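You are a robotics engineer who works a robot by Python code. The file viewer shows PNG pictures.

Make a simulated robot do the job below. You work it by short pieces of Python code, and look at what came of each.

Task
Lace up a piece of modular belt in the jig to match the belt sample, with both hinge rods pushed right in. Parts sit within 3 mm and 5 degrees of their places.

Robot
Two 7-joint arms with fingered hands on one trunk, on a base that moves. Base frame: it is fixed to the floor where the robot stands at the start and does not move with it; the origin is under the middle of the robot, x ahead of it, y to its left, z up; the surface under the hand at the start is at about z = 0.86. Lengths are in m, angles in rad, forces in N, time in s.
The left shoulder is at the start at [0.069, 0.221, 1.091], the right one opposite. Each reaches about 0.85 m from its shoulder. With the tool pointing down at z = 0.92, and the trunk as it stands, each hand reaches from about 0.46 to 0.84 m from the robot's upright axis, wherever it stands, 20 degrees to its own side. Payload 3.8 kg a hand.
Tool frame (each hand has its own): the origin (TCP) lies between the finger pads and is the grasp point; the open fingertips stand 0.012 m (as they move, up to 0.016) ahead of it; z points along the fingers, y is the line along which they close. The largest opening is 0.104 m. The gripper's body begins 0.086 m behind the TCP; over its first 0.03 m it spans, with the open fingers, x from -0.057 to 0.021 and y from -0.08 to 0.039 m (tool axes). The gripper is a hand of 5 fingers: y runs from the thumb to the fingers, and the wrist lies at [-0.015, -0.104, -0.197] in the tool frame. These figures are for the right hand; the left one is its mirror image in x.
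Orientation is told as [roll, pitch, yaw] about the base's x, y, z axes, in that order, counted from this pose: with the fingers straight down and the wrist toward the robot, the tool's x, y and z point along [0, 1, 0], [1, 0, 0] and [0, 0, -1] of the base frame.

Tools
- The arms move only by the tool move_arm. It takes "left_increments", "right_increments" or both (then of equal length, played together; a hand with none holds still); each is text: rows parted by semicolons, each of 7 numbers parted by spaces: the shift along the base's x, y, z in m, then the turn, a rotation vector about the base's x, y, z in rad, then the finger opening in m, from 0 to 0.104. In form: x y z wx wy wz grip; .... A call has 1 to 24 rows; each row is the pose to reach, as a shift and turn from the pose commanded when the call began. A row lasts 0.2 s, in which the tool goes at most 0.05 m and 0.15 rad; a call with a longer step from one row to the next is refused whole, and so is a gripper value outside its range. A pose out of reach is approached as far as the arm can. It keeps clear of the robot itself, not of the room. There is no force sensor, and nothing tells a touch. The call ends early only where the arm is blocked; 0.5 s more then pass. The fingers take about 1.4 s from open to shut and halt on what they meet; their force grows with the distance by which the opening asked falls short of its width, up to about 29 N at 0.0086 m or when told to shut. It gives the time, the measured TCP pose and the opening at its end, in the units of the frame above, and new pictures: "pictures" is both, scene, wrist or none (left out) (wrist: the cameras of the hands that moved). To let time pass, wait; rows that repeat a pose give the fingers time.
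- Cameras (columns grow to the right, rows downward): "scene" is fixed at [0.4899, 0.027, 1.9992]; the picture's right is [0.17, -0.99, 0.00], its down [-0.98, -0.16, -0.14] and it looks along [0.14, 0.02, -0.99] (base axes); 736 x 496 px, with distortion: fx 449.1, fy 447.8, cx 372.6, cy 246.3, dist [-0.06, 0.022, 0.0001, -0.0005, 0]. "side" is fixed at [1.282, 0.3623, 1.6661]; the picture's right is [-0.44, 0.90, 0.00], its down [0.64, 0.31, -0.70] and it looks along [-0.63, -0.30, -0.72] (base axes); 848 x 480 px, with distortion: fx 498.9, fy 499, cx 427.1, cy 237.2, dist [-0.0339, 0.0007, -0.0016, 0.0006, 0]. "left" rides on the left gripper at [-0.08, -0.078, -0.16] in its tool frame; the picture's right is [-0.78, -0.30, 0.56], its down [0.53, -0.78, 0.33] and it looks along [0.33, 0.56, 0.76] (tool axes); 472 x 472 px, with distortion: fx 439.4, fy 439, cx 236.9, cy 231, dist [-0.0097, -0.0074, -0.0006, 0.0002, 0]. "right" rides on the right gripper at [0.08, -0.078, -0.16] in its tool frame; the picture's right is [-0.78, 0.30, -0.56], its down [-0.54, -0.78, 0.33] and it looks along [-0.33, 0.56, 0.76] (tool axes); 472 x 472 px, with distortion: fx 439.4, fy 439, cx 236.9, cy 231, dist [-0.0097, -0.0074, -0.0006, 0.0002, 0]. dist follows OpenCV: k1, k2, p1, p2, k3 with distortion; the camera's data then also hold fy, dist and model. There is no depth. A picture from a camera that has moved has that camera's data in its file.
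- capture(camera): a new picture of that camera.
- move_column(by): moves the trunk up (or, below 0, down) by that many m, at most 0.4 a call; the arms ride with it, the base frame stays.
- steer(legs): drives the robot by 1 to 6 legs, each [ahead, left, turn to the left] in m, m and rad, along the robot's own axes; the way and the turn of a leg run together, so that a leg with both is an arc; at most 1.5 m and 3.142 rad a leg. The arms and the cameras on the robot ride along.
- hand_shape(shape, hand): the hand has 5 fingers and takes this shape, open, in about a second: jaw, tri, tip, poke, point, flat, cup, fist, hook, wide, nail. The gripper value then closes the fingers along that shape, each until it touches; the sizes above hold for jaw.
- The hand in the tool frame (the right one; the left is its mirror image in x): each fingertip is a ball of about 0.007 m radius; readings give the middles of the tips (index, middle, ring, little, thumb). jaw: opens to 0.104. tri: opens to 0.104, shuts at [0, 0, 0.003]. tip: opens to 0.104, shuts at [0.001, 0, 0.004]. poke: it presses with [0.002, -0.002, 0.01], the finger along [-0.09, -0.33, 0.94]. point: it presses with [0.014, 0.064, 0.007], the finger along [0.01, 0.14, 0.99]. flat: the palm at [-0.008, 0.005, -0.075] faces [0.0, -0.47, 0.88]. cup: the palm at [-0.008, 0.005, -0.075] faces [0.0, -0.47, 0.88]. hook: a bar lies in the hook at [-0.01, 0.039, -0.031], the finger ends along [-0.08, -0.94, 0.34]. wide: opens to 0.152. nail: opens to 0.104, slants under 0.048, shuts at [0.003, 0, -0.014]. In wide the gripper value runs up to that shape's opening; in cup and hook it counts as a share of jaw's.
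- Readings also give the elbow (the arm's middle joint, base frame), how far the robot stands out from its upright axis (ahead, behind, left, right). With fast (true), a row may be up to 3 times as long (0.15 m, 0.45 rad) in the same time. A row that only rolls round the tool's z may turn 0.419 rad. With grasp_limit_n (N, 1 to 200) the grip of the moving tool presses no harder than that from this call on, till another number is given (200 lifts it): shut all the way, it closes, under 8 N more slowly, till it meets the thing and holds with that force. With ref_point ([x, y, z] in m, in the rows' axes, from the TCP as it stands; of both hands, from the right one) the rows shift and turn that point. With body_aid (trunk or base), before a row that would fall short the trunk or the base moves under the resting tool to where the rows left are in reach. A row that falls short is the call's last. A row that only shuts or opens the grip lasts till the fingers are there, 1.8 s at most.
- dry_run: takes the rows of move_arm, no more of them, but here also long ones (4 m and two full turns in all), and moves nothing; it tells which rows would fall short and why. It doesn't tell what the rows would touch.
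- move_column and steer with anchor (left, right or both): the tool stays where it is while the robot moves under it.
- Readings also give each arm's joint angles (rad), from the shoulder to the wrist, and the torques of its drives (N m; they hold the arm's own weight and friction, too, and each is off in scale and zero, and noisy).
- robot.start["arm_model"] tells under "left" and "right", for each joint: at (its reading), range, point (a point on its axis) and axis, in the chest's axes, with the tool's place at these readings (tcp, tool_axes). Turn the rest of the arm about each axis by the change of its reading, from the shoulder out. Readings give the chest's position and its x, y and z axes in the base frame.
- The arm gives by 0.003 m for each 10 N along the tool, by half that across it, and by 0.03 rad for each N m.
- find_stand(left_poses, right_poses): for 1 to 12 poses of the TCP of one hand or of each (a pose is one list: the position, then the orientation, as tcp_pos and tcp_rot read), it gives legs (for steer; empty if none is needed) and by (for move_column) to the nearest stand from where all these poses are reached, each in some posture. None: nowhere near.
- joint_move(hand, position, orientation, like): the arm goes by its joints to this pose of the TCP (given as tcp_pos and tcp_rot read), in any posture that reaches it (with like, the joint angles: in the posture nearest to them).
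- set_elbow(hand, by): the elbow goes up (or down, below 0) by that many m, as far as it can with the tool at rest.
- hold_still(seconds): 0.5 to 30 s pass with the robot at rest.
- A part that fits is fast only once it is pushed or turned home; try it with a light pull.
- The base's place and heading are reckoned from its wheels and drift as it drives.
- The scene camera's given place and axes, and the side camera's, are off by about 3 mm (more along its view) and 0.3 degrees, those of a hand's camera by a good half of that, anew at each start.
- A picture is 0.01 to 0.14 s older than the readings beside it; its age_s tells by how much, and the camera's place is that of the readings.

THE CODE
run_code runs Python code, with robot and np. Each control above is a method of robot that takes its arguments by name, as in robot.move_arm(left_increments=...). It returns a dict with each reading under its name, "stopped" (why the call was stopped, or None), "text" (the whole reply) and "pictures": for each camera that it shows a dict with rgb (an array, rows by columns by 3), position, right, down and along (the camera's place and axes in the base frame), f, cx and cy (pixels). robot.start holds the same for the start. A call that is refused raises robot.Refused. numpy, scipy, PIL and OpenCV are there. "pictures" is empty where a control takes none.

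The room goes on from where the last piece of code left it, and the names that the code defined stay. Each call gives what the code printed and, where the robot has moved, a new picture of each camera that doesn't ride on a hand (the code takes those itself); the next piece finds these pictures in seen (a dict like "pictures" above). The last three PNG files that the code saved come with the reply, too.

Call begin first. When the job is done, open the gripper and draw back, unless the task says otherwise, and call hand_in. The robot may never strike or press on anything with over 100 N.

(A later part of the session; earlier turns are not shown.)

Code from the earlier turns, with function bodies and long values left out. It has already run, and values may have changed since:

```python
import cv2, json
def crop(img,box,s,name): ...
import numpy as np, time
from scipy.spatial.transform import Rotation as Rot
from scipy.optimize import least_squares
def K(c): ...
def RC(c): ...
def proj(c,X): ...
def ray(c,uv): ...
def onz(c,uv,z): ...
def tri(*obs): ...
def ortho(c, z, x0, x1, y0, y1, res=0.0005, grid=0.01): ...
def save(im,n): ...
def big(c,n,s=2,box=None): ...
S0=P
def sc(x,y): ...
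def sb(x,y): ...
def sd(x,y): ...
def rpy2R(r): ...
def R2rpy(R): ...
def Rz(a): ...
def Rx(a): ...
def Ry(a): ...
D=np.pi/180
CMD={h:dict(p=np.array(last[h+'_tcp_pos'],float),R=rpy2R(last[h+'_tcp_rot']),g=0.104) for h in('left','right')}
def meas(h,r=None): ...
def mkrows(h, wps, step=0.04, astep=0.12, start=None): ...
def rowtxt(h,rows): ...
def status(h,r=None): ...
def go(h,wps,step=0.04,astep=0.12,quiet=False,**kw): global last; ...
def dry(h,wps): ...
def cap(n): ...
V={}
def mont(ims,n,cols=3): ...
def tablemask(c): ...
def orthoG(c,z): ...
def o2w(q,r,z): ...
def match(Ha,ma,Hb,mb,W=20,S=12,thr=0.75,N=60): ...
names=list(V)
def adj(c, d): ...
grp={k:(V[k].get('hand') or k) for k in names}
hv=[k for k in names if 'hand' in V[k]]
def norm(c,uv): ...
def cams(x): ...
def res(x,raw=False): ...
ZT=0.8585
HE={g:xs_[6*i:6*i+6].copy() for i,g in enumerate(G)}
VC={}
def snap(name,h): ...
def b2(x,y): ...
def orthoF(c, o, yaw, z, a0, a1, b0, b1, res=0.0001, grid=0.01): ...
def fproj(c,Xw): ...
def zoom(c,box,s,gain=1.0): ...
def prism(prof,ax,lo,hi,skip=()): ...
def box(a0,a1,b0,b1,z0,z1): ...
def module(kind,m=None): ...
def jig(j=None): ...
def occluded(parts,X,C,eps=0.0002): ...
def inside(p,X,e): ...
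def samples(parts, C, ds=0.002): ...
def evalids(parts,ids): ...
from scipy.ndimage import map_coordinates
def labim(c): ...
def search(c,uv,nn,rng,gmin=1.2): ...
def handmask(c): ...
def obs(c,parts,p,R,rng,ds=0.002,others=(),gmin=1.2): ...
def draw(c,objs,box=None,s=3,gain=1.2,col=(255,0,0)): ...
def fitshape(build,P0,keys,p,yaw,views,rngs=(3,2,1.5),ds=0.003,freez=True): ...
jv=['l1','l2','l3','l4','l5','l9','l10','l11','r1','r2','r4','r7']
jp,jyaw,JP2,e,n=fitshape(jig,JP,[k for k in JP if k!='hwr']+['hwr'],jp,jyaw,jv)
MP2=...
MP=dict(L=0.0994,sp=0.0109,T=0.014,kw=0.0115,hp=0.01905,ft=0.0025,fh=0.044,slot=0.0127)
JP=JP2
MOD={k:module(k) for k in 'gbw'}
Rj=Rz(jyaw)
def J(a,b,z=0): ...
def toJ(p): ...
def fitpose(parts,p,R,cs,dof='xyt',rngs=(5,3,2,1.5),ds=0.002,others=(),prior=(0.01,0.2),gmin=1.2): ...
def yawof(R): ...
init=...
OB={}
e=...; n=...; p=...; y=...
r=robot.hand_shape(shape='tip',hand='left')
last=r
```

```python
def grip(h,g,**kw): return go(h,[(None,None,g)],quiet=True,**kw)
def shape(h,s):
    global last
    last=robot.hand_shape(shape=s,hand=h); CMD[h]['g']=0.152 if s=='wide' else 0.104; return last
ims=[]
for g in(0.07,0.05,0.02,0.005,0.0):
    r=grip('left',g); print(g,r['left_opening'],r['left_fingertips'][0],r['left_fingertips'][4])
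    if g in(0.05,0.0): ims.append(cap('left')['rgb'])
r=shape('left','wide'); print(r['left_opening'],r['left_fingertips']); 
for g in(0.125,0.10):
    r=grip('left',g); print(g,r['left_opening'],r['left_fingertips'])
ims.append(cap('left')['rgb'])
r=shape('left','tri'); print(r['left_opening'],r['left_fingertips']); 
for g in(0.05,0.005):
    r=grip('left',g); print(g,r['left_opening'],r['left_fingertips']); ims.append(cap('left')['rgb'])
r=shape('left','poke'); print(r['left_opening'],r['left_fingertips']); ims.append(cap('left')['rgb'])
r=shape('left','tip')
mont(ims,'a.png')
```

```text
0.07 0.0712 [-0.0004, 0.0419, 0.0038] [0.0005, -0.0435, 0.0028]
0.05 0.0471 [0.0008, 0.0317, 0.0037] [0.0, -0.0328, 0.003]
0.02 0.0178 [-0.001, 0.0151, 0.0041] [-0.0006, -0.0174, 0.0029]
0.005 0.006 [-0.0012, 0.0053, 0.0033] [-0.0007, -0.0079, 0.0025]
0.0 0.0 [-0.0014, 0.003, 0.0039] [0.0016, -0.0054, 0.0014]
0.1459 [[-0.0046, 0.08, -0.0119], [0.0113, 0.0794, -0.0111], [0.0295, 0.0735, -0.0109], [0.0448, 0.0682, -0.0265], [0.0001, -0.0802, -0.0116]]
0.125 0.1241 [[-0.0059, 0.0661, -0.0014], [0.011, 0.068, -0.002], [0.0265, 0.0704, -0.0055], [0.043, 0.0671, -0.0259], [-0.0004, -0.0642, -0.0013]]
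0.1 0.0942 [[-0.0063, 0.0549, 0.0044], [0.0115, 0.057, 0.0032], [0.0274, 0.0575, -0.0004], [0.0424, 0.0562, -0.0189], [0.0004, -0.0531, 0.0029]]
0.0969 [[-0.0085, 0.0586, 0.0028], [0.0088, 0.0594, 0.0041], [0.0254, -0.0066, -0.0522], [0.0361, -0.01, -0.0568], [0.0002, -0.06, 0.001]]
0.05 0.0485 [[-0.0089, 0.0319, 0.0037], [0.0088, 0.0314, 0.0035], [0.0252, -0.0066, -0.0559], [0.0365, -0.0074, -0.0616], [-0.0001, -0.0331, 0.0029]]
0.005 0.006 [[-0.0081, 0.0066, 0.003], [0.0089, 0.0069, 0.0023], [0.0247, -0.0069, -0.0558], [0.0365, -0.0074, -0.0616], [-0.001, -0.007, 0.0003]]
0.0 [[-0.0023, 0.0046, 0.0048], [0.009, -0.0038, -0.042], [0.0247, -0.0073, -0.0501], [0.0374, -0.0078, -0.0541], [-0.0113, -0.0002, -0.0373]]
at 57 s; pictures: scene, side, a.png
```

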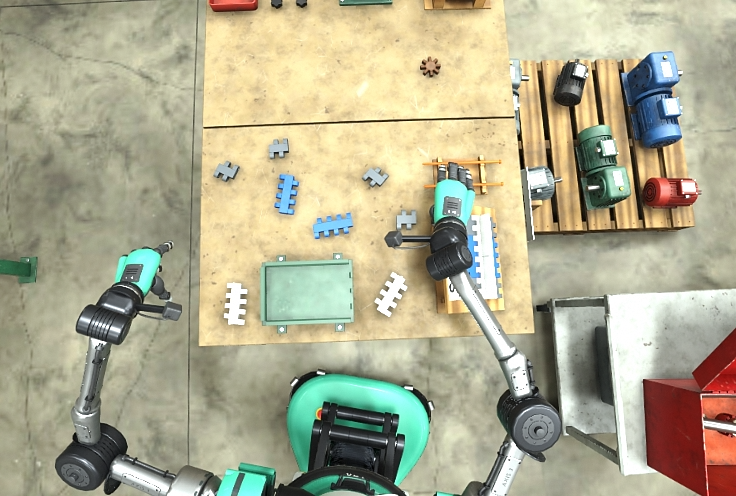

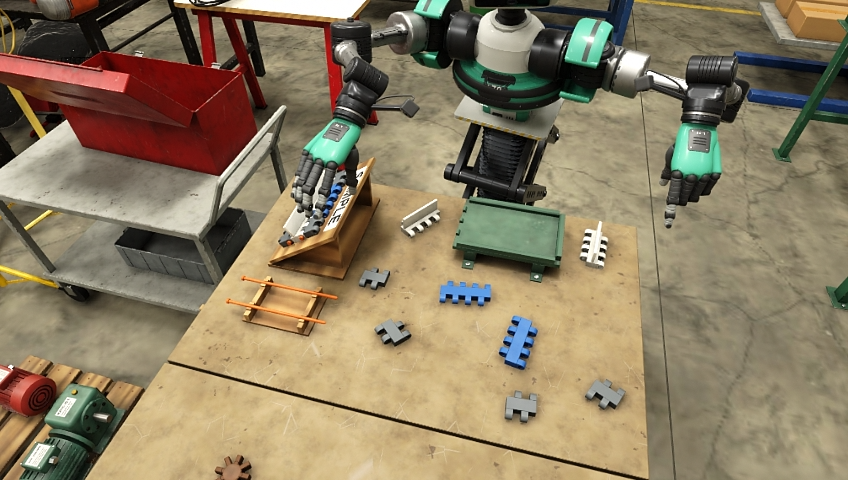

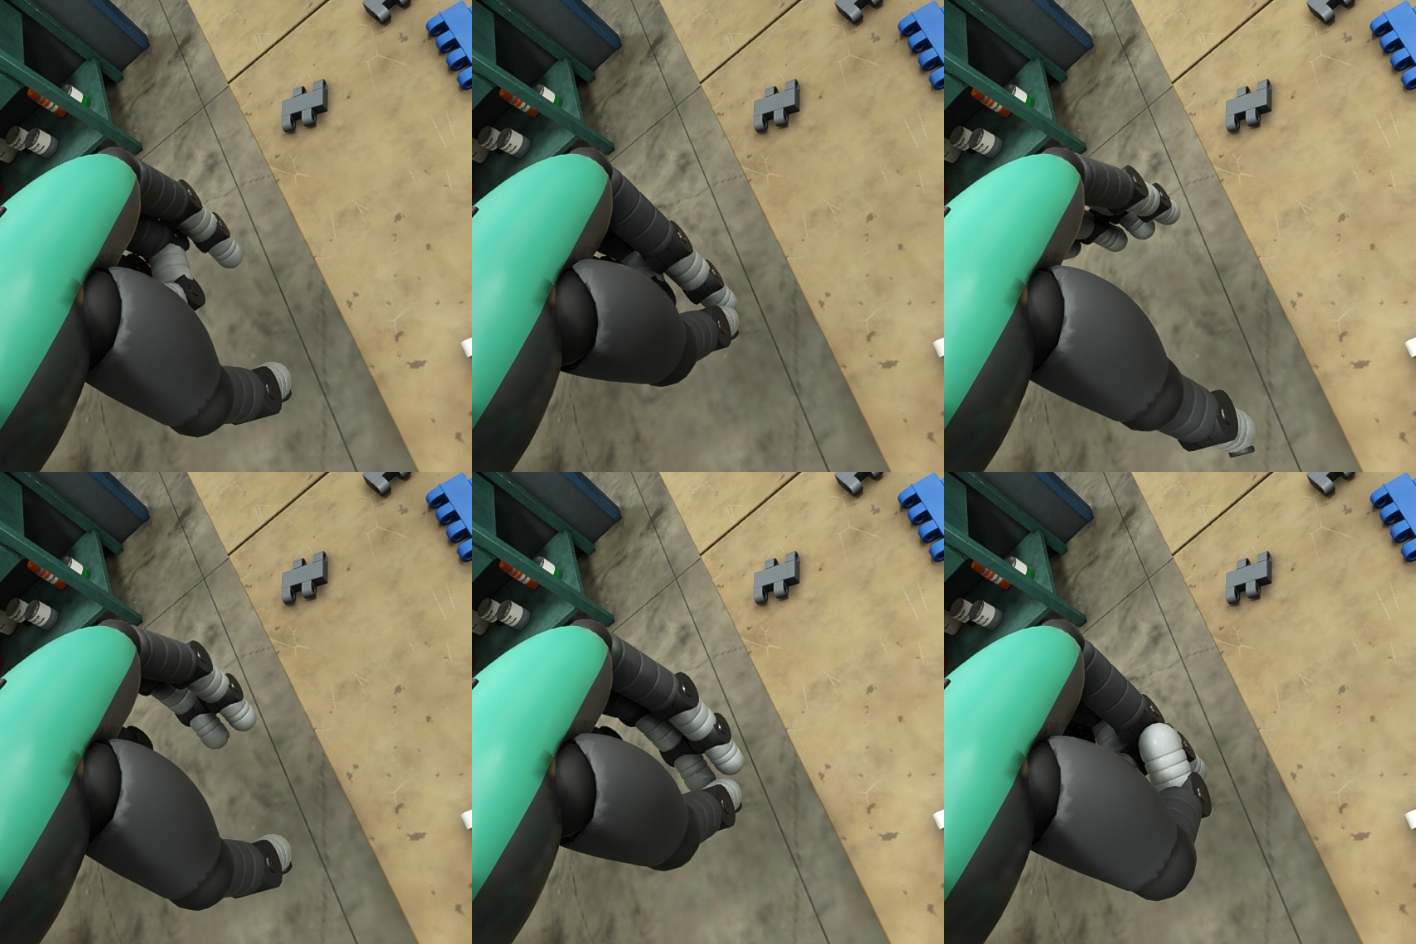

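```python
go('right',[([0.55,-0.20,1.12],rpy2R([0,0,0]),None)])
Rv=Ry(-0.55)@rpy2R([0,0,-80*D])
print(dry('left',[([0.62,0.30,1.1],rpy2R([0,0,-0.5]),None),([0.72,0.25,1.12],Rv,None)]))
```

```text
right p [ 0.5481 -0.2006  1.1216] rpy° [ 0.1 -0.5 -0.3] err mm [-1.9 -0.6  1.6] ° [ 0.11 -0.46 -0.29] open 0.1036 q [2.136, 0.934, -1.361, 1.789, -1.744, 1.583, -2.3] t 58.6
every row is in reach
left fingertips at the last pose, as now bent (base frame): [[0.73, 0.193, 1.124], [0.702, 0.256, 1.165], [0.711, 0.262, 1.18], [0.717, 0.265, 1.192], [0.712, 0.308, 1.114]]
at 59 s; pictures: scene, side
```

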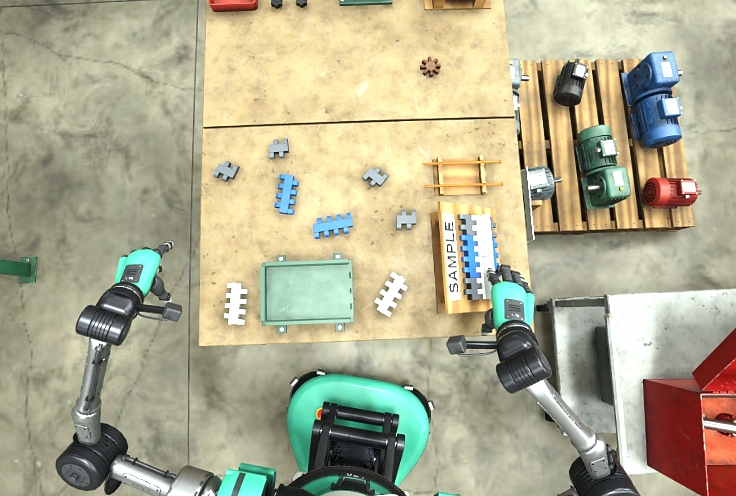

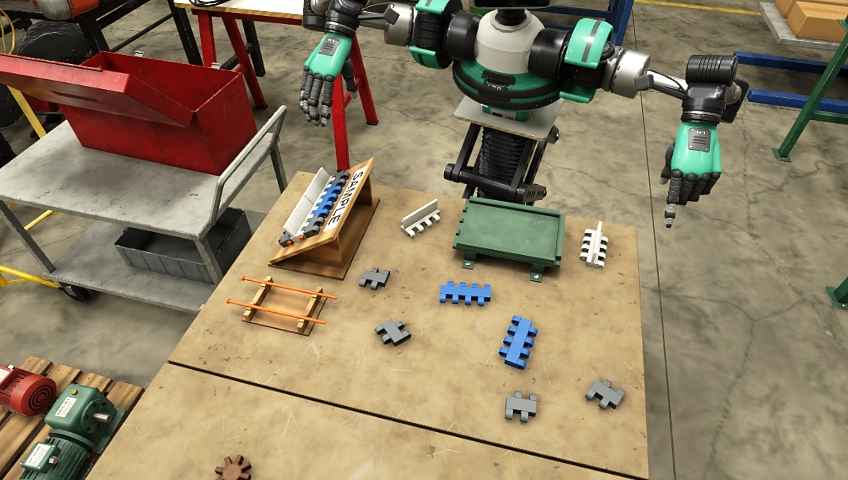

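```python
Rv=Ry(-0.7)@rpy2R([0,0,-85*D])
go('left',[([0.62,0.30,1.1],rpy2R([0,0,-0.5]),None),([0.74,0.28,1.14],Rv,None)])
def toolview(c,h,res=0.0003):
    p,R=meas(h); Z,Y=np.meshgrid(np.arange(-0.09,0.025,res),np.arange(0.09,-0.09,-res),indexing='ij')
    X=np.c_[np.zeros(Z.size),Y.ravel(),Z.ravel()]@R.T+p; q=fproj(c,X).reshape(Z.shape+(2,)).astype(np.float32)
    im=np.ascontiguousarray(cv2.remap(c['rgb'],q[...,0],q[...,1],cv2.INTER_CUBIC)); im=(255*(im/255.)**0.7).astype(np.uint8)
    for z in(0,0.01): r=int((z+0.09)/res); cv2.line(im,(0,r),(im.shape[1],r),(255,0,0),1)
    for t in last[h+'_fingertips'][::4]: cv2.circle(im,(int((0.09-t[1])/res),int((t[2]+0.09)/res)),int(0.007/res),(0,255,255),1)
    return im
ims=[]
for s,gs in(('tip',(0.066,0.05,0.005)),('wide',(0.118,0.101)),('tri',(0.005,)),('nail',(0.05,0.022)),('poke',(None,))):
    shape('left',s)
    for g in gs:
        if g is not None: grip('left',g)
        ims.append(toolview(snap('tmp','side'),'left'))
shape('left','tip')
mont(ims,'a.png')
```

```text
left p [0.74   0.2837 1.141 ] rpy° [ 39.9  -3.2 -86.1] err mm [0.  3.7 1. ] ° [0.   0.12 0.11] open 0.1027 q [1.852, 0.513, -0.723, 0.635, 1.518, -1.424, -1.639] t 62.4
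at 82 s; pictures: scene, side, a.png
```

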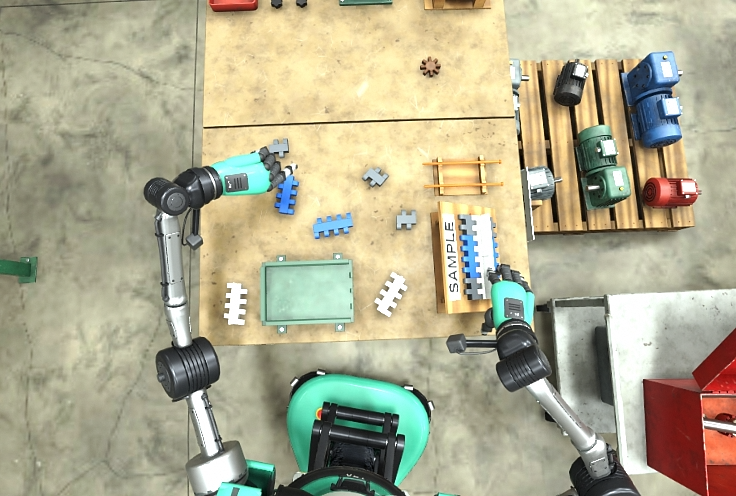

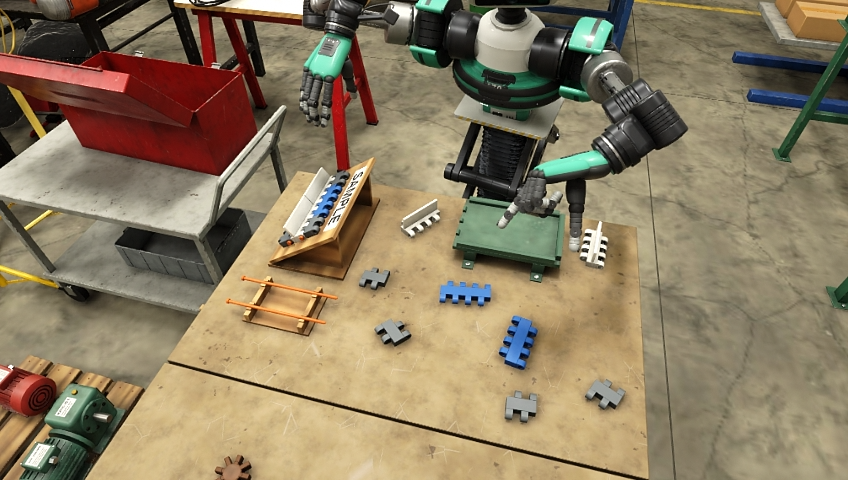

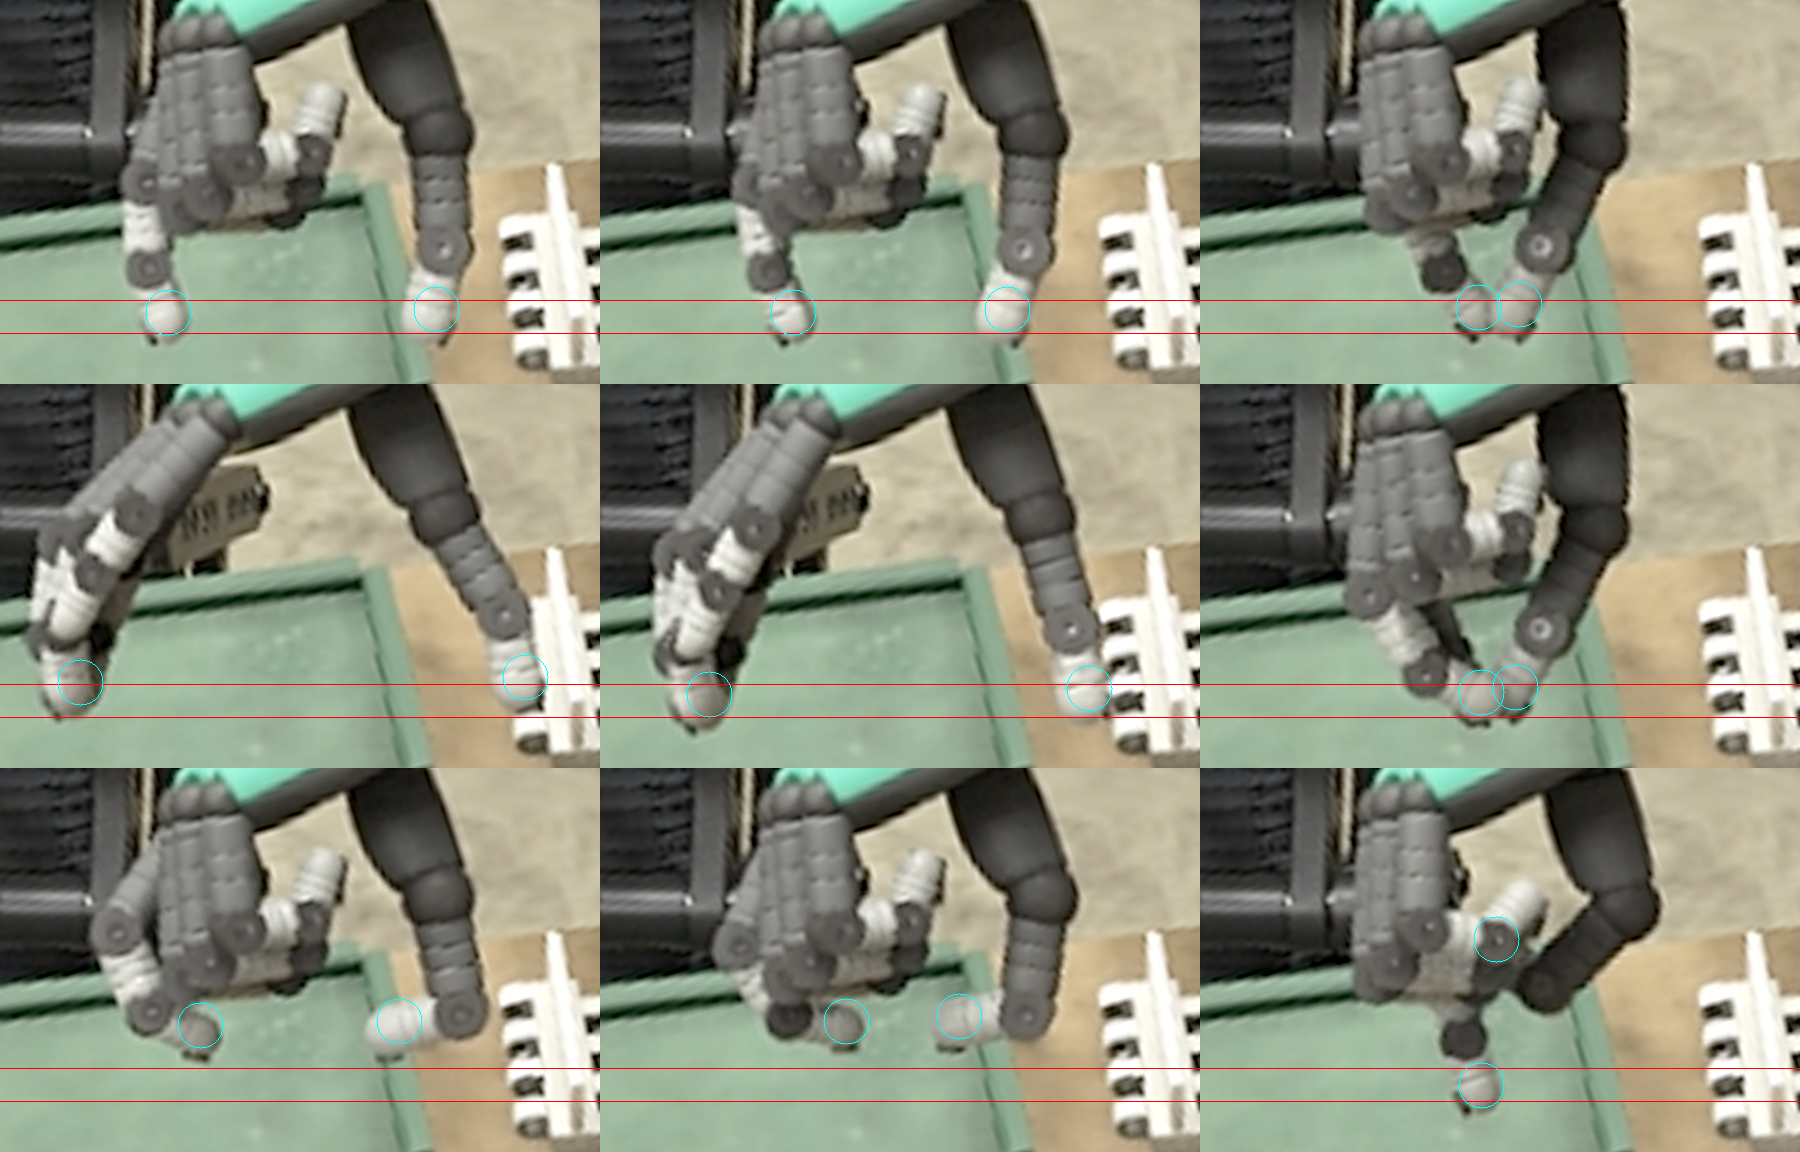

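```python
go('left',[([0.62,0.25,1.0],rpy2R([0.2,0,-75*D]),None)])
def T(h,p,yaw,lean=0,pitch=0):
    t=dry(h,[(p,rpy2R([lean*D,pitch*D,yaw*D]),None)]).split('\n')[0]; return t.replace('; with body_aid the robot looks for a place from which the rows are in reach','').replace('hand would fall short: row 1','')
for k,yw in(('g1',-75),('g2',-105),('g3',-120),('g4',-80),('b1',-70)):
    for lean in(0,20,35):
        print(k,lean,T('left',OB[k][0]+[0,0,0.014],yw,lean))
print('b2',T('left',OB['b2'][0]+[0,0,0.014],2))
print('w2',T('left',OB['w2'][0]+[0,0,0.03],-84))
print('w1',T('left',OB['w1'][0]+[0,0,0.03],-112))
for a,b in((0.038,0.06),(-0.038,0.06),(0.038,-0.08),(-0.038,-0.09)):
    for lean in(0,20,35): print(a,b,lean,T('left',J(a,b,0.014),-78,lean))
```

```text
left p [0.6196 0.2513 0.9987] rpy° [ 11.6   0.3 -74.8] err mm [-0.4  1.3 -1.3] ° [ 0.38 -0.08  0.17] open 0.1015 q [1.485, 0.813, -0.796, 1.323, 1.616, -1.513, -0.942] t 83.6
g1 0 left  (row 1: the arm is stretched; short by 0.19 m and 0.14 rad; no clear posture reaches the last pose from here; it does with the base 0.3 m ahead and 0.0 to the left)
g1 20 left  (row 1: the arm is stretched; short by 0.159 m and 0.07 rad; no clear posture reaches the last pose from here; it does with the base 0.2 m ahead and 0.0 to the left)
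g1 35 left  (row 1: the arm is stretched; short by 0.124 m and 0.175 rad; no clear posture reaches the last pose from here; it does with the base 0.1 m ahead and 0.0 to the left and the trunk moved by -0.15)
g2 0 left  (row 1: the arm is stretched; short by 0.196 m and 0.367 rad; no clear posture reaches the last pose from here; it does with the base 0.3 m ahead and 0.0 to the left)
g2 20 left  (row 1: the arm is stretched; short by 0.17 m and 0.314 rad; no clear posture reaches the last pose from here; it does with the base 0.2 m ahead and 0.0 to the left and the trunk moved by -0.15)
g2 35 left  (row 1: the arm is stretched; short by 0.145 m and 0.332 rad; no clear posture reaches the last pose from here; it does with the base 0.141 m ahead and 0.141 to the left)
g3 0 left  (row 1: the arm is stretched; short by 0.202 m and 0.524 rad; no clear posture reaches the last pose from here; it does with the base 0.3 m ahead and 0.0 to the left)
g3 20 left  (row 1: the arm is stretched; short by 0.17 m and 0.454 rad; no clear posture reaches the last pose from here; it does with the base 0.2 m ahead and 0.0 to the left)
g3 35 left  (row 1: the arm is stretched; short by 0.139 m and 0.401 rad; no clear posture reaches the last pose from here; it does with the base 0.1 m ahead and 0.0 to the left and the trunk moved by -0.15)
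g4 0 left  (row 1: the arm is stretched; short by 0.093 m and 0.07 rad; no clear posture reaches the last pose from here; it does with the base 0.1 m ahead and 0.0 to the left and the trunk moved by -0.15)
g4 20 every row is in reach
g4 35 every row is in reach
b1 0 every row is in reach
b1 20 every row is in reach
b1 35 every row is in reach
b2 every row is in reach
w2 every row is in reach
w1 every row is in reach
0.038 0.06 0 every row is in reach
0.038 0.06 20 every row is in reach
0.038 0.06 35 every row is in reach
-0.038 0.06 0 every row is in reach
-0.038 0.06 20 every row is in reach
-0.038 0.06 35 every row is in reach
0.038 -0.08 0 every row is in reach
0.038 -0.08 20 every row is in reach
0.038 -0.08 35 every row is in reach
-0.038 -0.09 0 every row is in reach
-0.038 -0.09 20 every row is in reach
-0.038 -0.09 35 every row is in reach
at 84 s; pictures: scene, side
```

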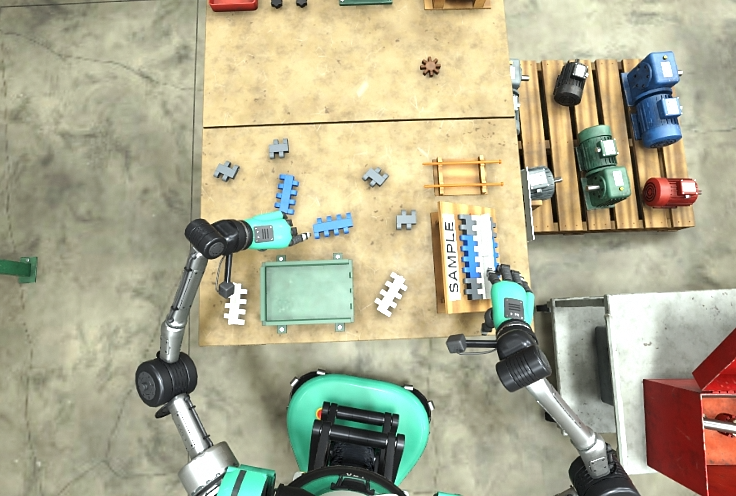

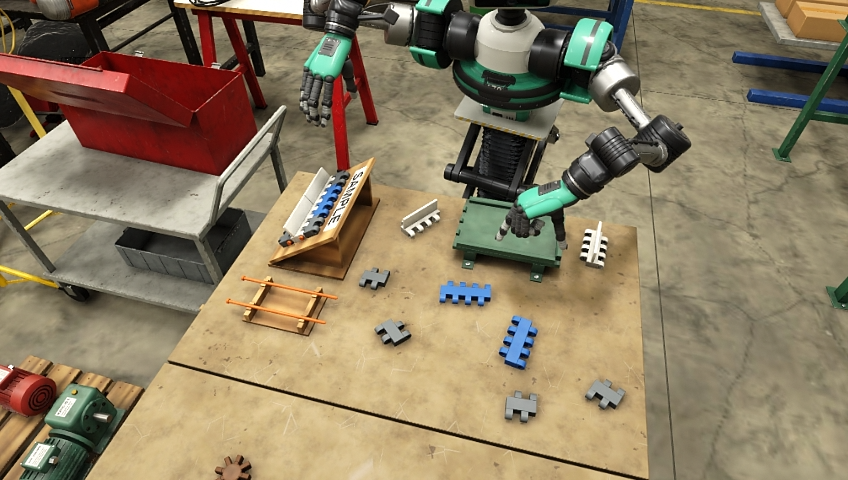

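```python
cs_,cd_=snap('s','scene'),snap('d','side')
save(np.hstack([zoom(cs_,(280,330,440,490),6,1.8),zoom(cd_,(420,90,580,250),6,1.8)]),'a.png')
print(onz(cs_,[(198,345),(535,333)],ZT))
print(robot.find_stand(left_poses=[list(OB['g1'][0]+[0,0,0.014])+[35*D,0,-75*D],list(OB['g2'][0]+[0,0,0.014])+[35*D,0,-105*D]])['text'])
print(robot.find_stand(left_poses=[list(OB['g1'][0]+[0,0,0.014])+[0,0,15*D],list(OB['g2'][0]+[0,0,0.014])+[0,0,-15*D],list(OB['g3'][0]+[0,0,0.014])+[0,0,-30*D]])['text'])
```

```text
[[ 0.3318  0.4371  0.8585]
 [ 0.5032 -0.395   0.8585]]
legs: [[0.15, 0.15, 0.0]]
by: -0.1
legs: [[0.225, 0.0, 0.0]]
by: 0.0
at 84 s; pictures: scene, side, a.png
```

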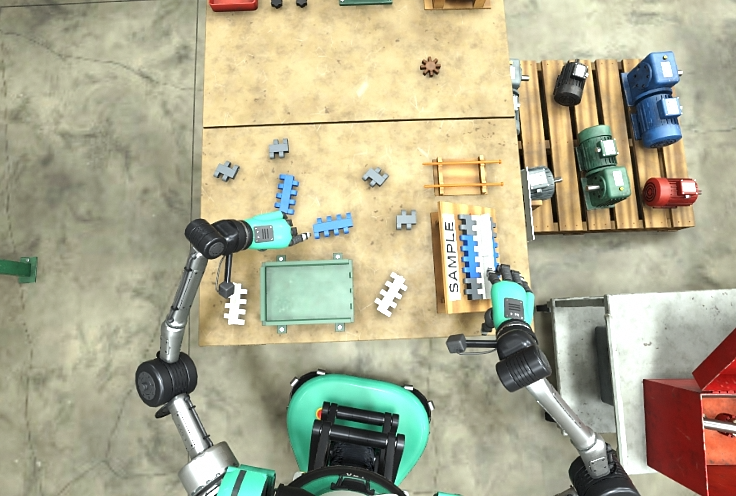

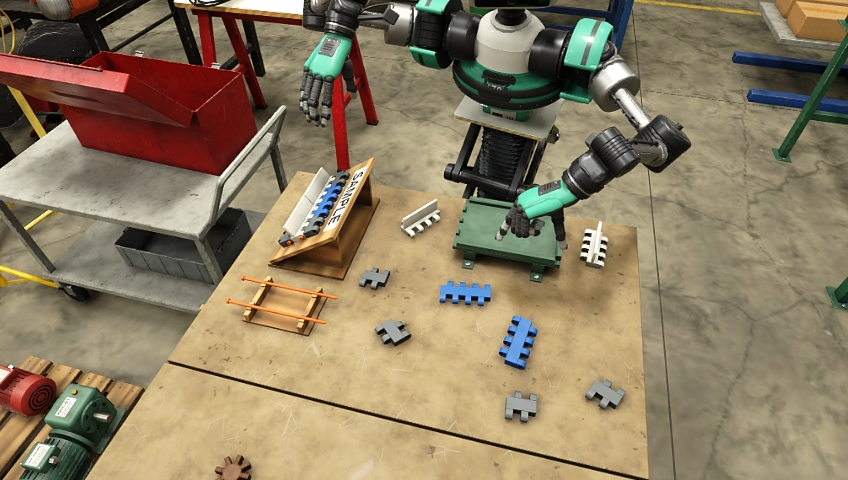

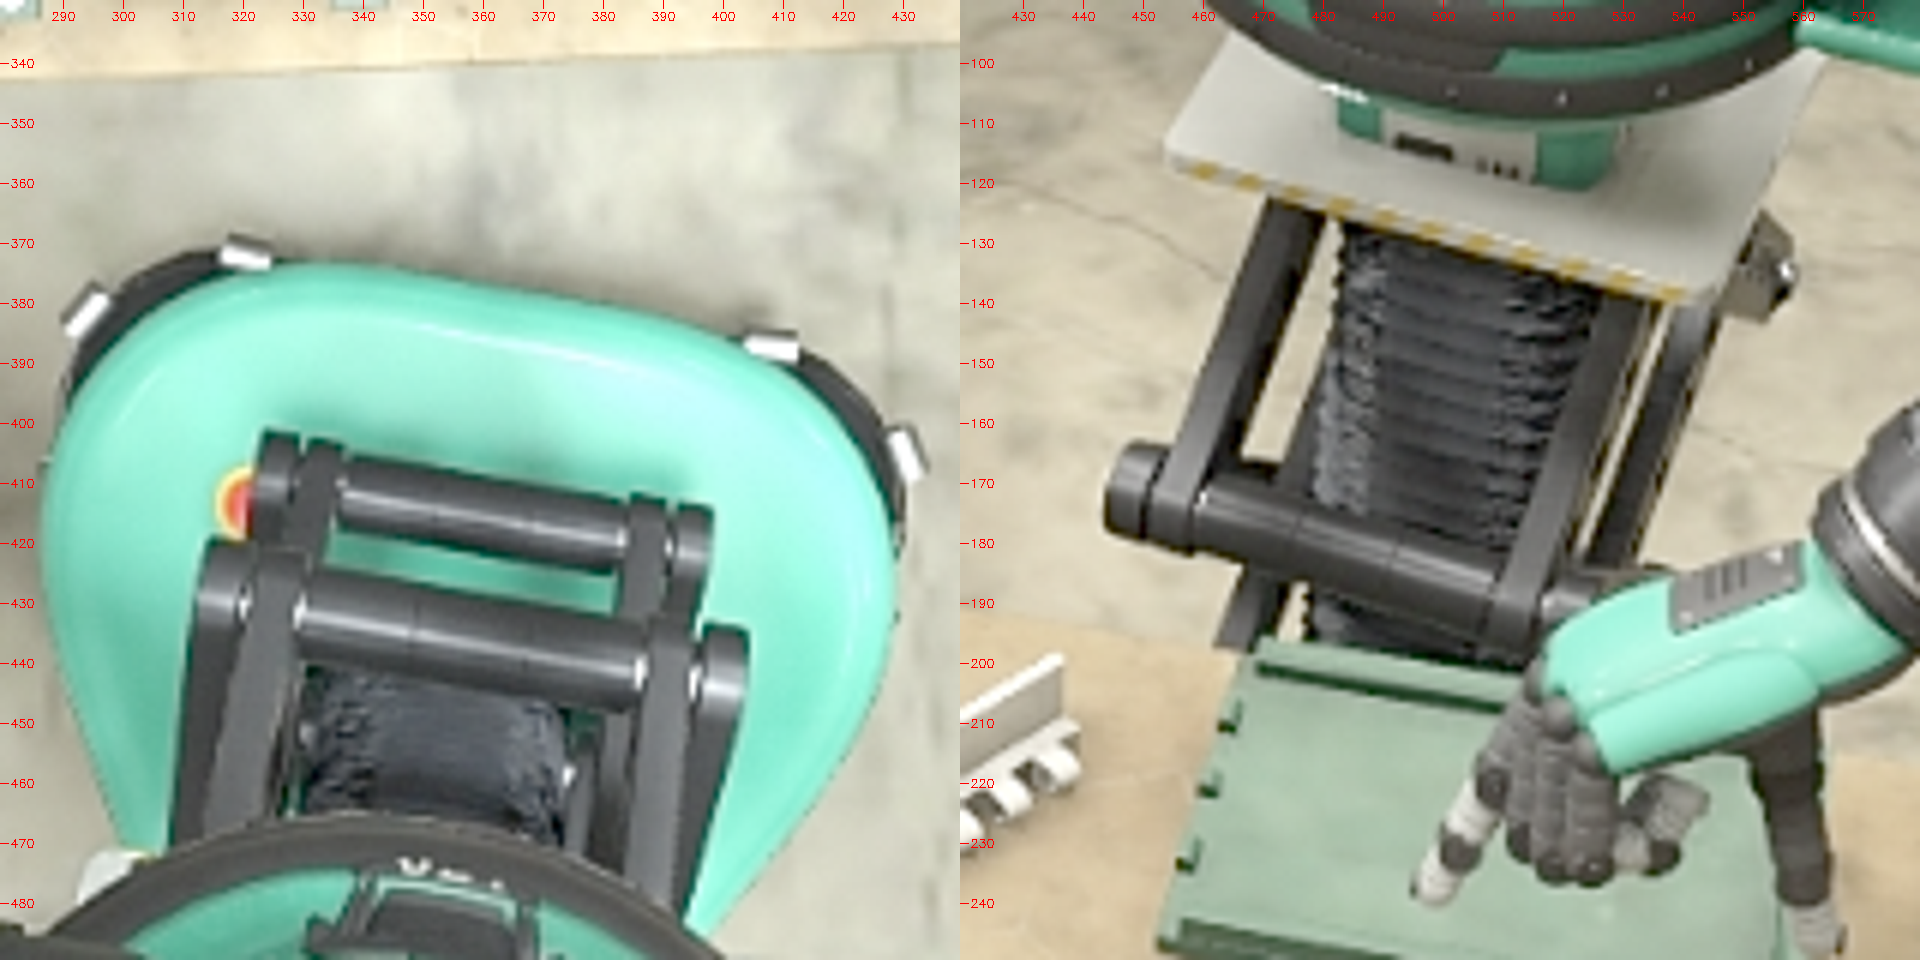

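```python
save(np.hstack([zoom(S0['scene'],(420,180,660,490),3,1.3),zoom(S0['side'],(150,70,390,380),3,1.3)]),'a.png')
cs0,cd0=adj(S0['scene'],HE['scene']),adj(S0['side'],HE['side'])
print('stand top far',tri((cs0,sc(999,327)),(cd0,sb(617,492))))
print('stand top near',tri((cs0,sc(1030,775)),(cd0,sb(823,88))))
print('stand base far',tri((cs0,sc(962,371)),(cd0,sb(665,695))))
print('stand base near',tri((cs0,sc(994,775)),(cd0,sb(850,295))))
```

```text
stand top far (array([ 0.7654, -0.0897,  0.9833]), [array([-0.5,  0.2]), array([-0.6, -0.1])])
stand top near (array([ 0.5128, -0.1455,  0.9859]), [array([-0.1,  0. ]), array([-0.1, -0. ])])
stand base far (array([ 0.7647, -0.0846,  0.8646]), [array([-0.1,  0.1]), array([-0.2, -0. ])])
stand base near (array([ 0.5112, -0.143 ,  0.8624]), [array([-0.5,  0.1]), array([-0.5, -0.1])])
at 84 s; pictures: a.png
```

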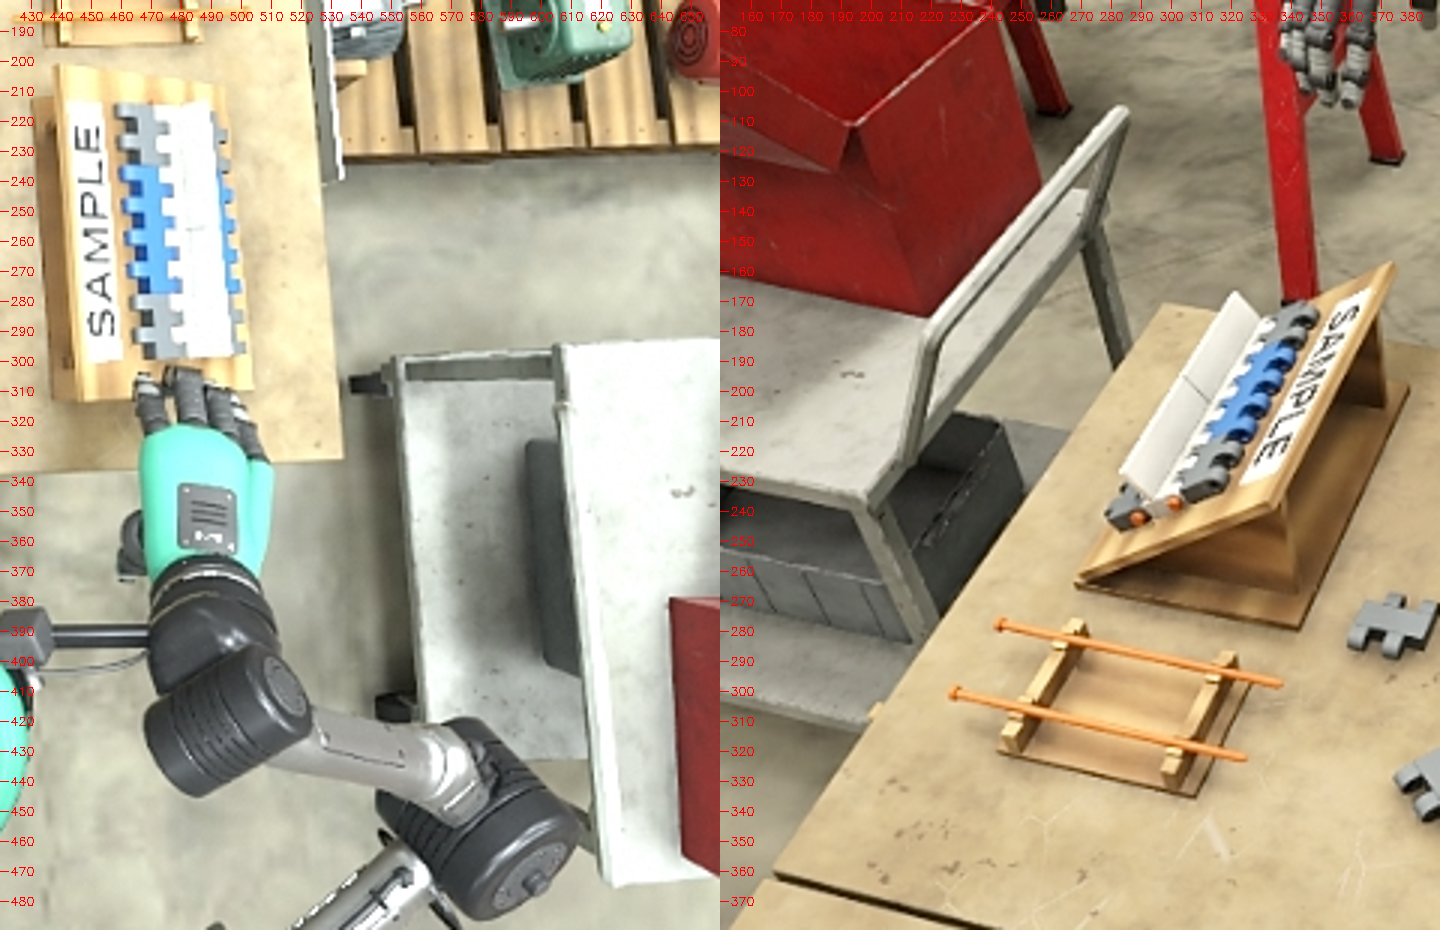

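```python
print('handle',tri((cd0,(219,177)),(cs0,(606,316))))
go('left',[([0.60,0.30,1.05],rpy2R([0,0,-30*D]),None)])
r=robot.move_column(by=-0.10,anchor='both'); last=r; print(r['text'])
status('left');status('right')
```

```text
handle (array([ 0.581 , -0.5989,  0.8173]), [array([1.8, 0.4]), array([ 1.8, -0.7])])
left p [0.5995 0.301  1.0506] rpy° [  0.    0.1 -29.7] err mm [-0.5  1.   0.6] ° [0.06 0.1  0.26] open 0.1015 q [1.557, 0.977, -0.805, 1.492, 1.442, -1.497, -0.093] t 85.5
time: 87.7
left_tcp_pos: [0.5992, 0.3001, 1.0509]
left_tcp_rot: [0.0, 0.002, -0.519]
left_opening: 0.1015
left_shape: tip
left_fingertips: [[0.0001, 0.0581, 0.0019], [0.0088, -0.0037, -0.047], [0.0255, -0.007, -0.0556], [0.0368, -0.0086, -0.0619], [-0.0004, -0.0591, 0.0025]]
left_joint angles: [1.962, 0.902, -0.733, 1.424, 1.461, -1.777, -0.038]
left_joint torques: [12.98, -0.61, 4.75, 1.4, -0.09, 0.85, 0.21]
left_elbow: [0.3057, 0.441, 1.003]
right_tcp_pos: [0.5485, -0.1995, 1.1199]
right_tcp_rot: [0.0, -0.003, -0.005]
right_opening: 0.1036
right_shape: jaw
right_fingertips: [[0.0062, 0.058, 0.0028], [-0.0111, 0.0589, 0.0045], [-0.0273, 0.0594, 0.0004], [-0.0428, 0.0572, -0.019], [-0.0001, -0.0596, 0.0008]]
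right_joint angles: [2.466, 0.808, -1.215, 1.6, -1.649, 1.843, -2.37]
right_joint torques: [11.75, -0.87, 4.87, -2.04, -0.9, -0.56, -0.1]
right_elbow: [0.297, -0.4123, 1.101]
trunk travel left (down, up): [-0.079, 0.377]
robot x, y, heading: [-0.0016, -0.0011, 0.006]
stands out: [0.661, 0.316, 0.512, 0.489]
chest position: [0.0735, 0.0017, 0.9921]
chest axes: [[0.9342, 0.0, -0.3567], [0.0, 1.0, 0.0], [0.3567, 0.0, 0.9342]]
left p [0.5992 0.3001 1.0509] rpy° [  0.    0.1 -29.7] err mm [-0.8  0.1  0.9] ° [0.06 0.1  0.26] open 0.1015 q [1.962, 0.902, -0.733, 1.424, 1.461, -1.777, -0.038] t 87.7
right p [ 0.5485 -0.1995  1.1199] rpy° [ 0.  -0.2 -0.3] err mm [-1.5  0.5 -0.1] ° [-0.   -0.17 -0.29] open 0.1036 q [2.466, 0.808, -1.215, 1.6, -1.649, 1.843, -2.37] t 87.7
at 88 s; pictures: scene, side
```

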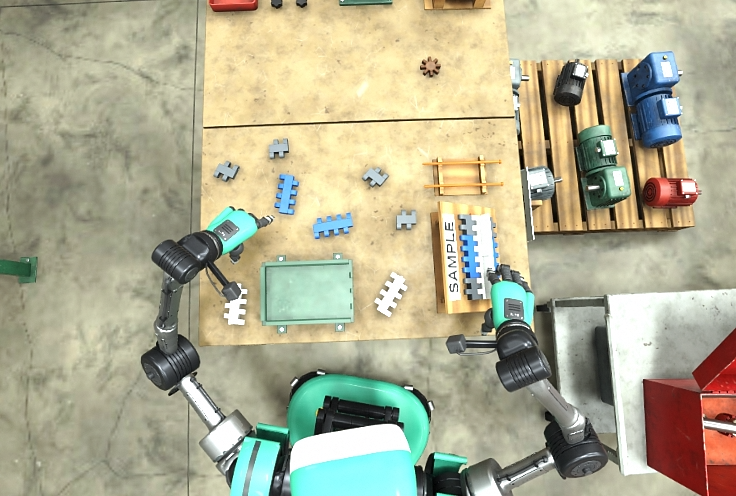

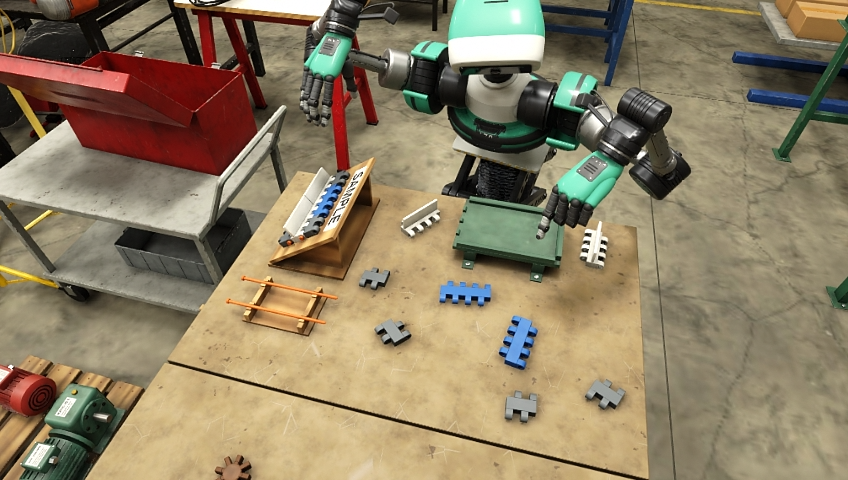

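```python
for k,h,yws in(('g1','left',(-75,15,105)),('g2','left',(-105,-15,75)),('g3','left',(-120,-30,60)),('g3','right',(-30,60)),('g4','left',(-80,))):
    for i,yw in enumerate(yws):
        for lean in(0,35,50):
            if abs(yw)<40 and lean: continue
            L=lean if yw<0 else -lean
            print(k,h,yw,L,T(h,OB[k][0]+[0,0,0.014],yw,L)[:190])
for pt in(0,-20,-35): print('rod',pt,T('right',[0.90,-0.12,0.89],12,0,pt)[:200])
```

```text
g1 left -75 0 left  (row 1: the arm is stretched; short by 0.169 m and 0.401 rad; no clear posture reaches the last pose from here; it does with the base 0.3 m ahead and 0.0 to the left)
g1 left -75 35 left  (row 1: the arm is stretched; short by 0.066 m and 0.192 rad; no clear posture reaches the last pose from here; it does with the base 0.1 m ahead and 0.0 to the left)
g1 left -75 50 every row is in reach
g1 left 15 0 left  (row 1: the arm is stretched; short by 0.068 m and 0.157 rad; no clear posture reaches the last pose from here; it does with the base 0.1 m ahead and 0.0 to the left; it does with the 
g1 left 105 0 left  (row 1: the arm is stretched; short by 0.108 m and 0.768 rad; no clear posture reaches the last pose from here; it does with the base 0.2 m ahead and 0.0 to the left)
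g1 left 105 -35 left  (row 1: the arm is stretched; short by 0.028 m and 0.209 rad; no clear posture reaches the last pose from here; it does with the base 0.1 m ahead and 0.0 to the left)
g1 left 105 -50 left  (row 1: the arm is stretched; short by 0.003 m and 0.017 rad; the last pose is in reach with the trunk moved by -0.05 m)
g2 left -105 0 left  (row 1: the arm is stretched; short by 0.17 m and 0.716 rad; no clear posture reaches the last pose from here; it does with the base 0.3 m ahead and 0.0 to the left)
g2 left -105 35 left  (row 1: the arm is stretched; short by 0.094 m and 0.436 rad; no clear posture reaches the last pose from here; it does with the base 0.2 m ahead and 0.0 to the left)
g2 left -105 50 left  (row 1: the arm is stretched; short by 0.056 m and 0.279 rad; no clear posture reaches the last pose from here; it does with the base 0.2 m ahead and 0.0 to the left; it does with the 
g2 left -15 0 left  (row 1: the arm is stretched; short by 0.043 m and 0.035 rad; no clear posture reaches the last pose from here; it does with the base 0.1 m ahead and 0.0 to the left; it does with the 
g2 left 75 0 left  (row 1: the arm is stretched; short by 0.029 m and 0.175 rad; no clear posture reaches the last pose from here; it does with the base 0.1 m ahead and 0.0 to the left; it does with the 
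g2 left 75 -35 every row is in reach
g2 left 75 -50 every row is in reach
g3 left -120 0 left  (row 1: the arm is stretched; short by 0.189 m and 0.803 rad; no clear posture reaches the last pose from here; it does with the base 0.3 m ahead and 0.0 to the left)
g3 left -120 35 left  (row 1: the arm is stretched; short by 0.082 m and 0.367 rad; no clear posture reaches the last pose from here; it does with the base 0.2 m ahead and 0.0 to the left)
g3 left -120 50 left  (row 1: the arm is stretched; short by 0.035 m and 0.157 rad; no clear posture reaches the last pose from here; it does with the base 0.1 m ahead and 0.0 to the left; it does with the 
g3 left -30 0 left  (row 1: the arm is stretched; short by 0.05 m and 0.0 rad; no clear posture reaches the last pose from here; it does with the base 0.1 m ahead and 0.0 to the left; it does with the too
g3 left 60 0 left  (row 1: the arm is stretched; short by 0.074 m and 0.297 rad; no clear posture reaches the last pose from here; it does with the base 0.2 m ahead and 0.0 to the left)
g3 left 60 -35 every row is in reach
g3 left 60 -50 every row is in reach
g3 right -30 0 right  (row 1: the arm is stretched; short by 0.113 m and 0.122 rad; no clear posture reaches the last pose from here; it does with the base 0.2 m ahead and 0.0 to the left)
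g3 right 60 0 right  (row 1: joint 7 at its end (1 is at the shoulder); short by 0.203 m and 0.454 rad; no clear posture reaches the last pose from here; it does with the base 0.2 m ahead and 0.0 to the l
g3 right 60 -35 right  (row 1: joint 7 at its end (1 is at the shoulder); short by 0.139 m and 0.367 rad; the last pose is in reach with the trunk moved by -0.05 m)
g3 right 60 -50 right  (row 1: joint 7 at its end (1 is at the shoulder); short by 0.061 m and 0.175 rad; another posture of the arm reaches the last pose)
g4 left -80 0 left  (row 1: the arm is stretched; short by 0.03 m and 0.07 rad; no clear posture reaches the last pose from here; it does with the base 0.1 m ahead and 0.0 to the left; it does with the to
g4 left -80 35 every row is in reach
g4 left -80 50 every row is in reach
rod 0 right  (row 1: joint 7 at its end (1 is at the shoulder); short by 0.113 m and 0.07 rad; no clear posture reaches the last pose from here; it does with the base 0.2 m ahead and 0.0 to the left)
rod -20 right  (row 1: joint 7 at its end (1 is at the shoulder); short by 0.019 m and 0.017 rad; the last pose is in reach with the trunk moved by -0.05 m)
rod -35 every row is in reach
at 88 s; pictures: scene, side
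```

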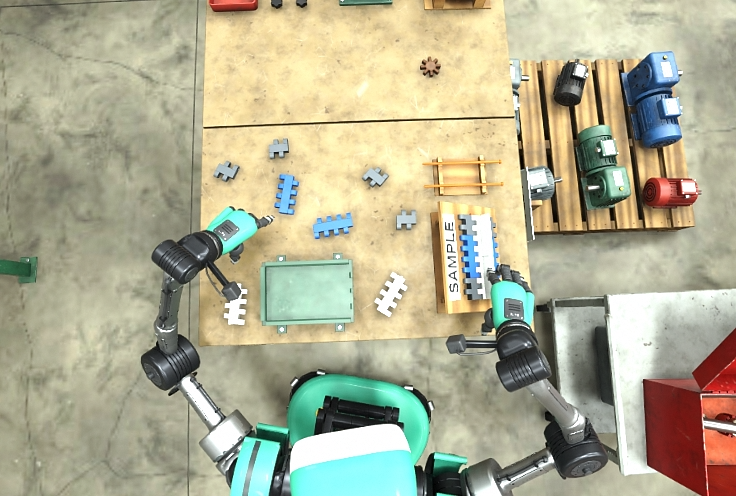

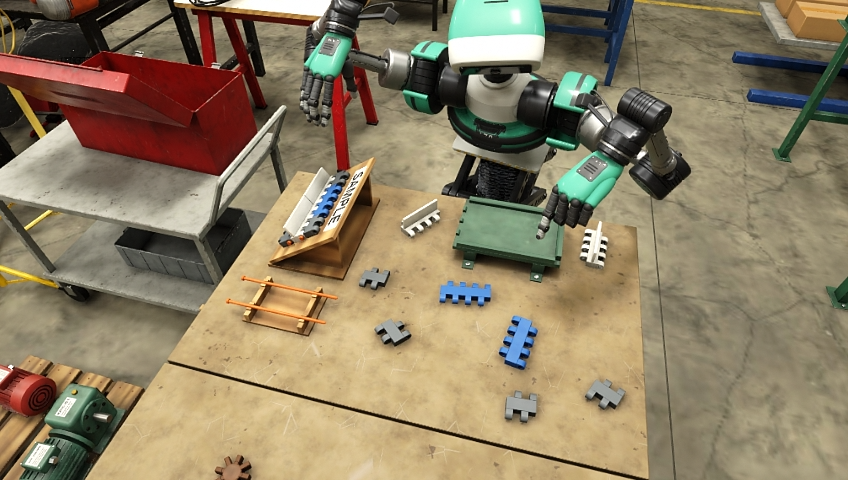

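```python
sh=np.array([-0.10,0,0])
for k,h,yw,Ls in(('g1','left',-75,(20,30)),('g2','left',75,(0,-10)),('g3','left',60,(0,-10)),('g4','left',-80,(0,)),('b1','left',-70,(0,)),('b2','left',2,(0,)),('w2','left',-84,(0,)),('w1','left',-112,(0,))):
    for L in Ls: print(k,h,yw,L,T(h,OB[k][0]+[0,0,0.014]+sh,yw,L)[:220])
for a,b in((0.038,0.06),(-0.038,0.06),(0.038,-0.08),(-0.038,-0.09)):
    for lean in(0,30): print(a,b,lean,T('left',J(a,b,0.014)+sh,-78,lean)[:200])
for b in(0.05,-0.05): print('white',b,T('left',J(0,b,0.03)+sh,12)[:200])
for pt in(0,-10,-20): print('rod',pt,T('right',np.array([0.90,-0.12,0.89])+sh,12,0,pt)[:200])
```

```text
g1 left -75 20 every row is in reach
g1 left -75 30 every row is in reach
g2 left 75 0 every row is in reach
g2 left 75 -10 every row is in reach
g3 left 60 0 every row is in reach
g3 left 60 -10 every row is in reach
g4 left -80 0 every row is in reach
b1 left -70 0 every row is in reach
b2 left 2 0 every row is in reach
w2 left -84 0 every row is in reach
w1 left -112 0 every row is in reach
0.038 0.06 0 every row is in reach
0.038 0.06 30 every row is in reach
-0.038 0.06 0 every row is in reach
-0.038 0.06 30 left  (row 1: joint 4 at its end (1 is at the shoulder); short by 0.042 m and 0.14 rad; the last pose is in reach with the trunk moved by 0.2 m)
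0.038 -0.08 0 every row is in reach
0.038 -0.08 30 every row is in reach
-0.038 -0.09 0 every row is in reach
-0.038 -0.09 30 left  (row 1: joint 4 at its end (1 is at the shoulder); short by 0.049 m and 0.14 rad; the last pose is in reach with the trunk moved by 0.2 m)
white 0.05 left  (row 1: joint 4 at its end (1 is at the shoulder); short by 0.012 m and 0.035 rad; the last pose is in reach with the trunk moved by -0.05 m)
white -0.05 every row is in reach
rod 0 every row is in reach
rod -10 every row is in reach
rod -20 every row is in reach
at 88 s; pictures: scene, side
```

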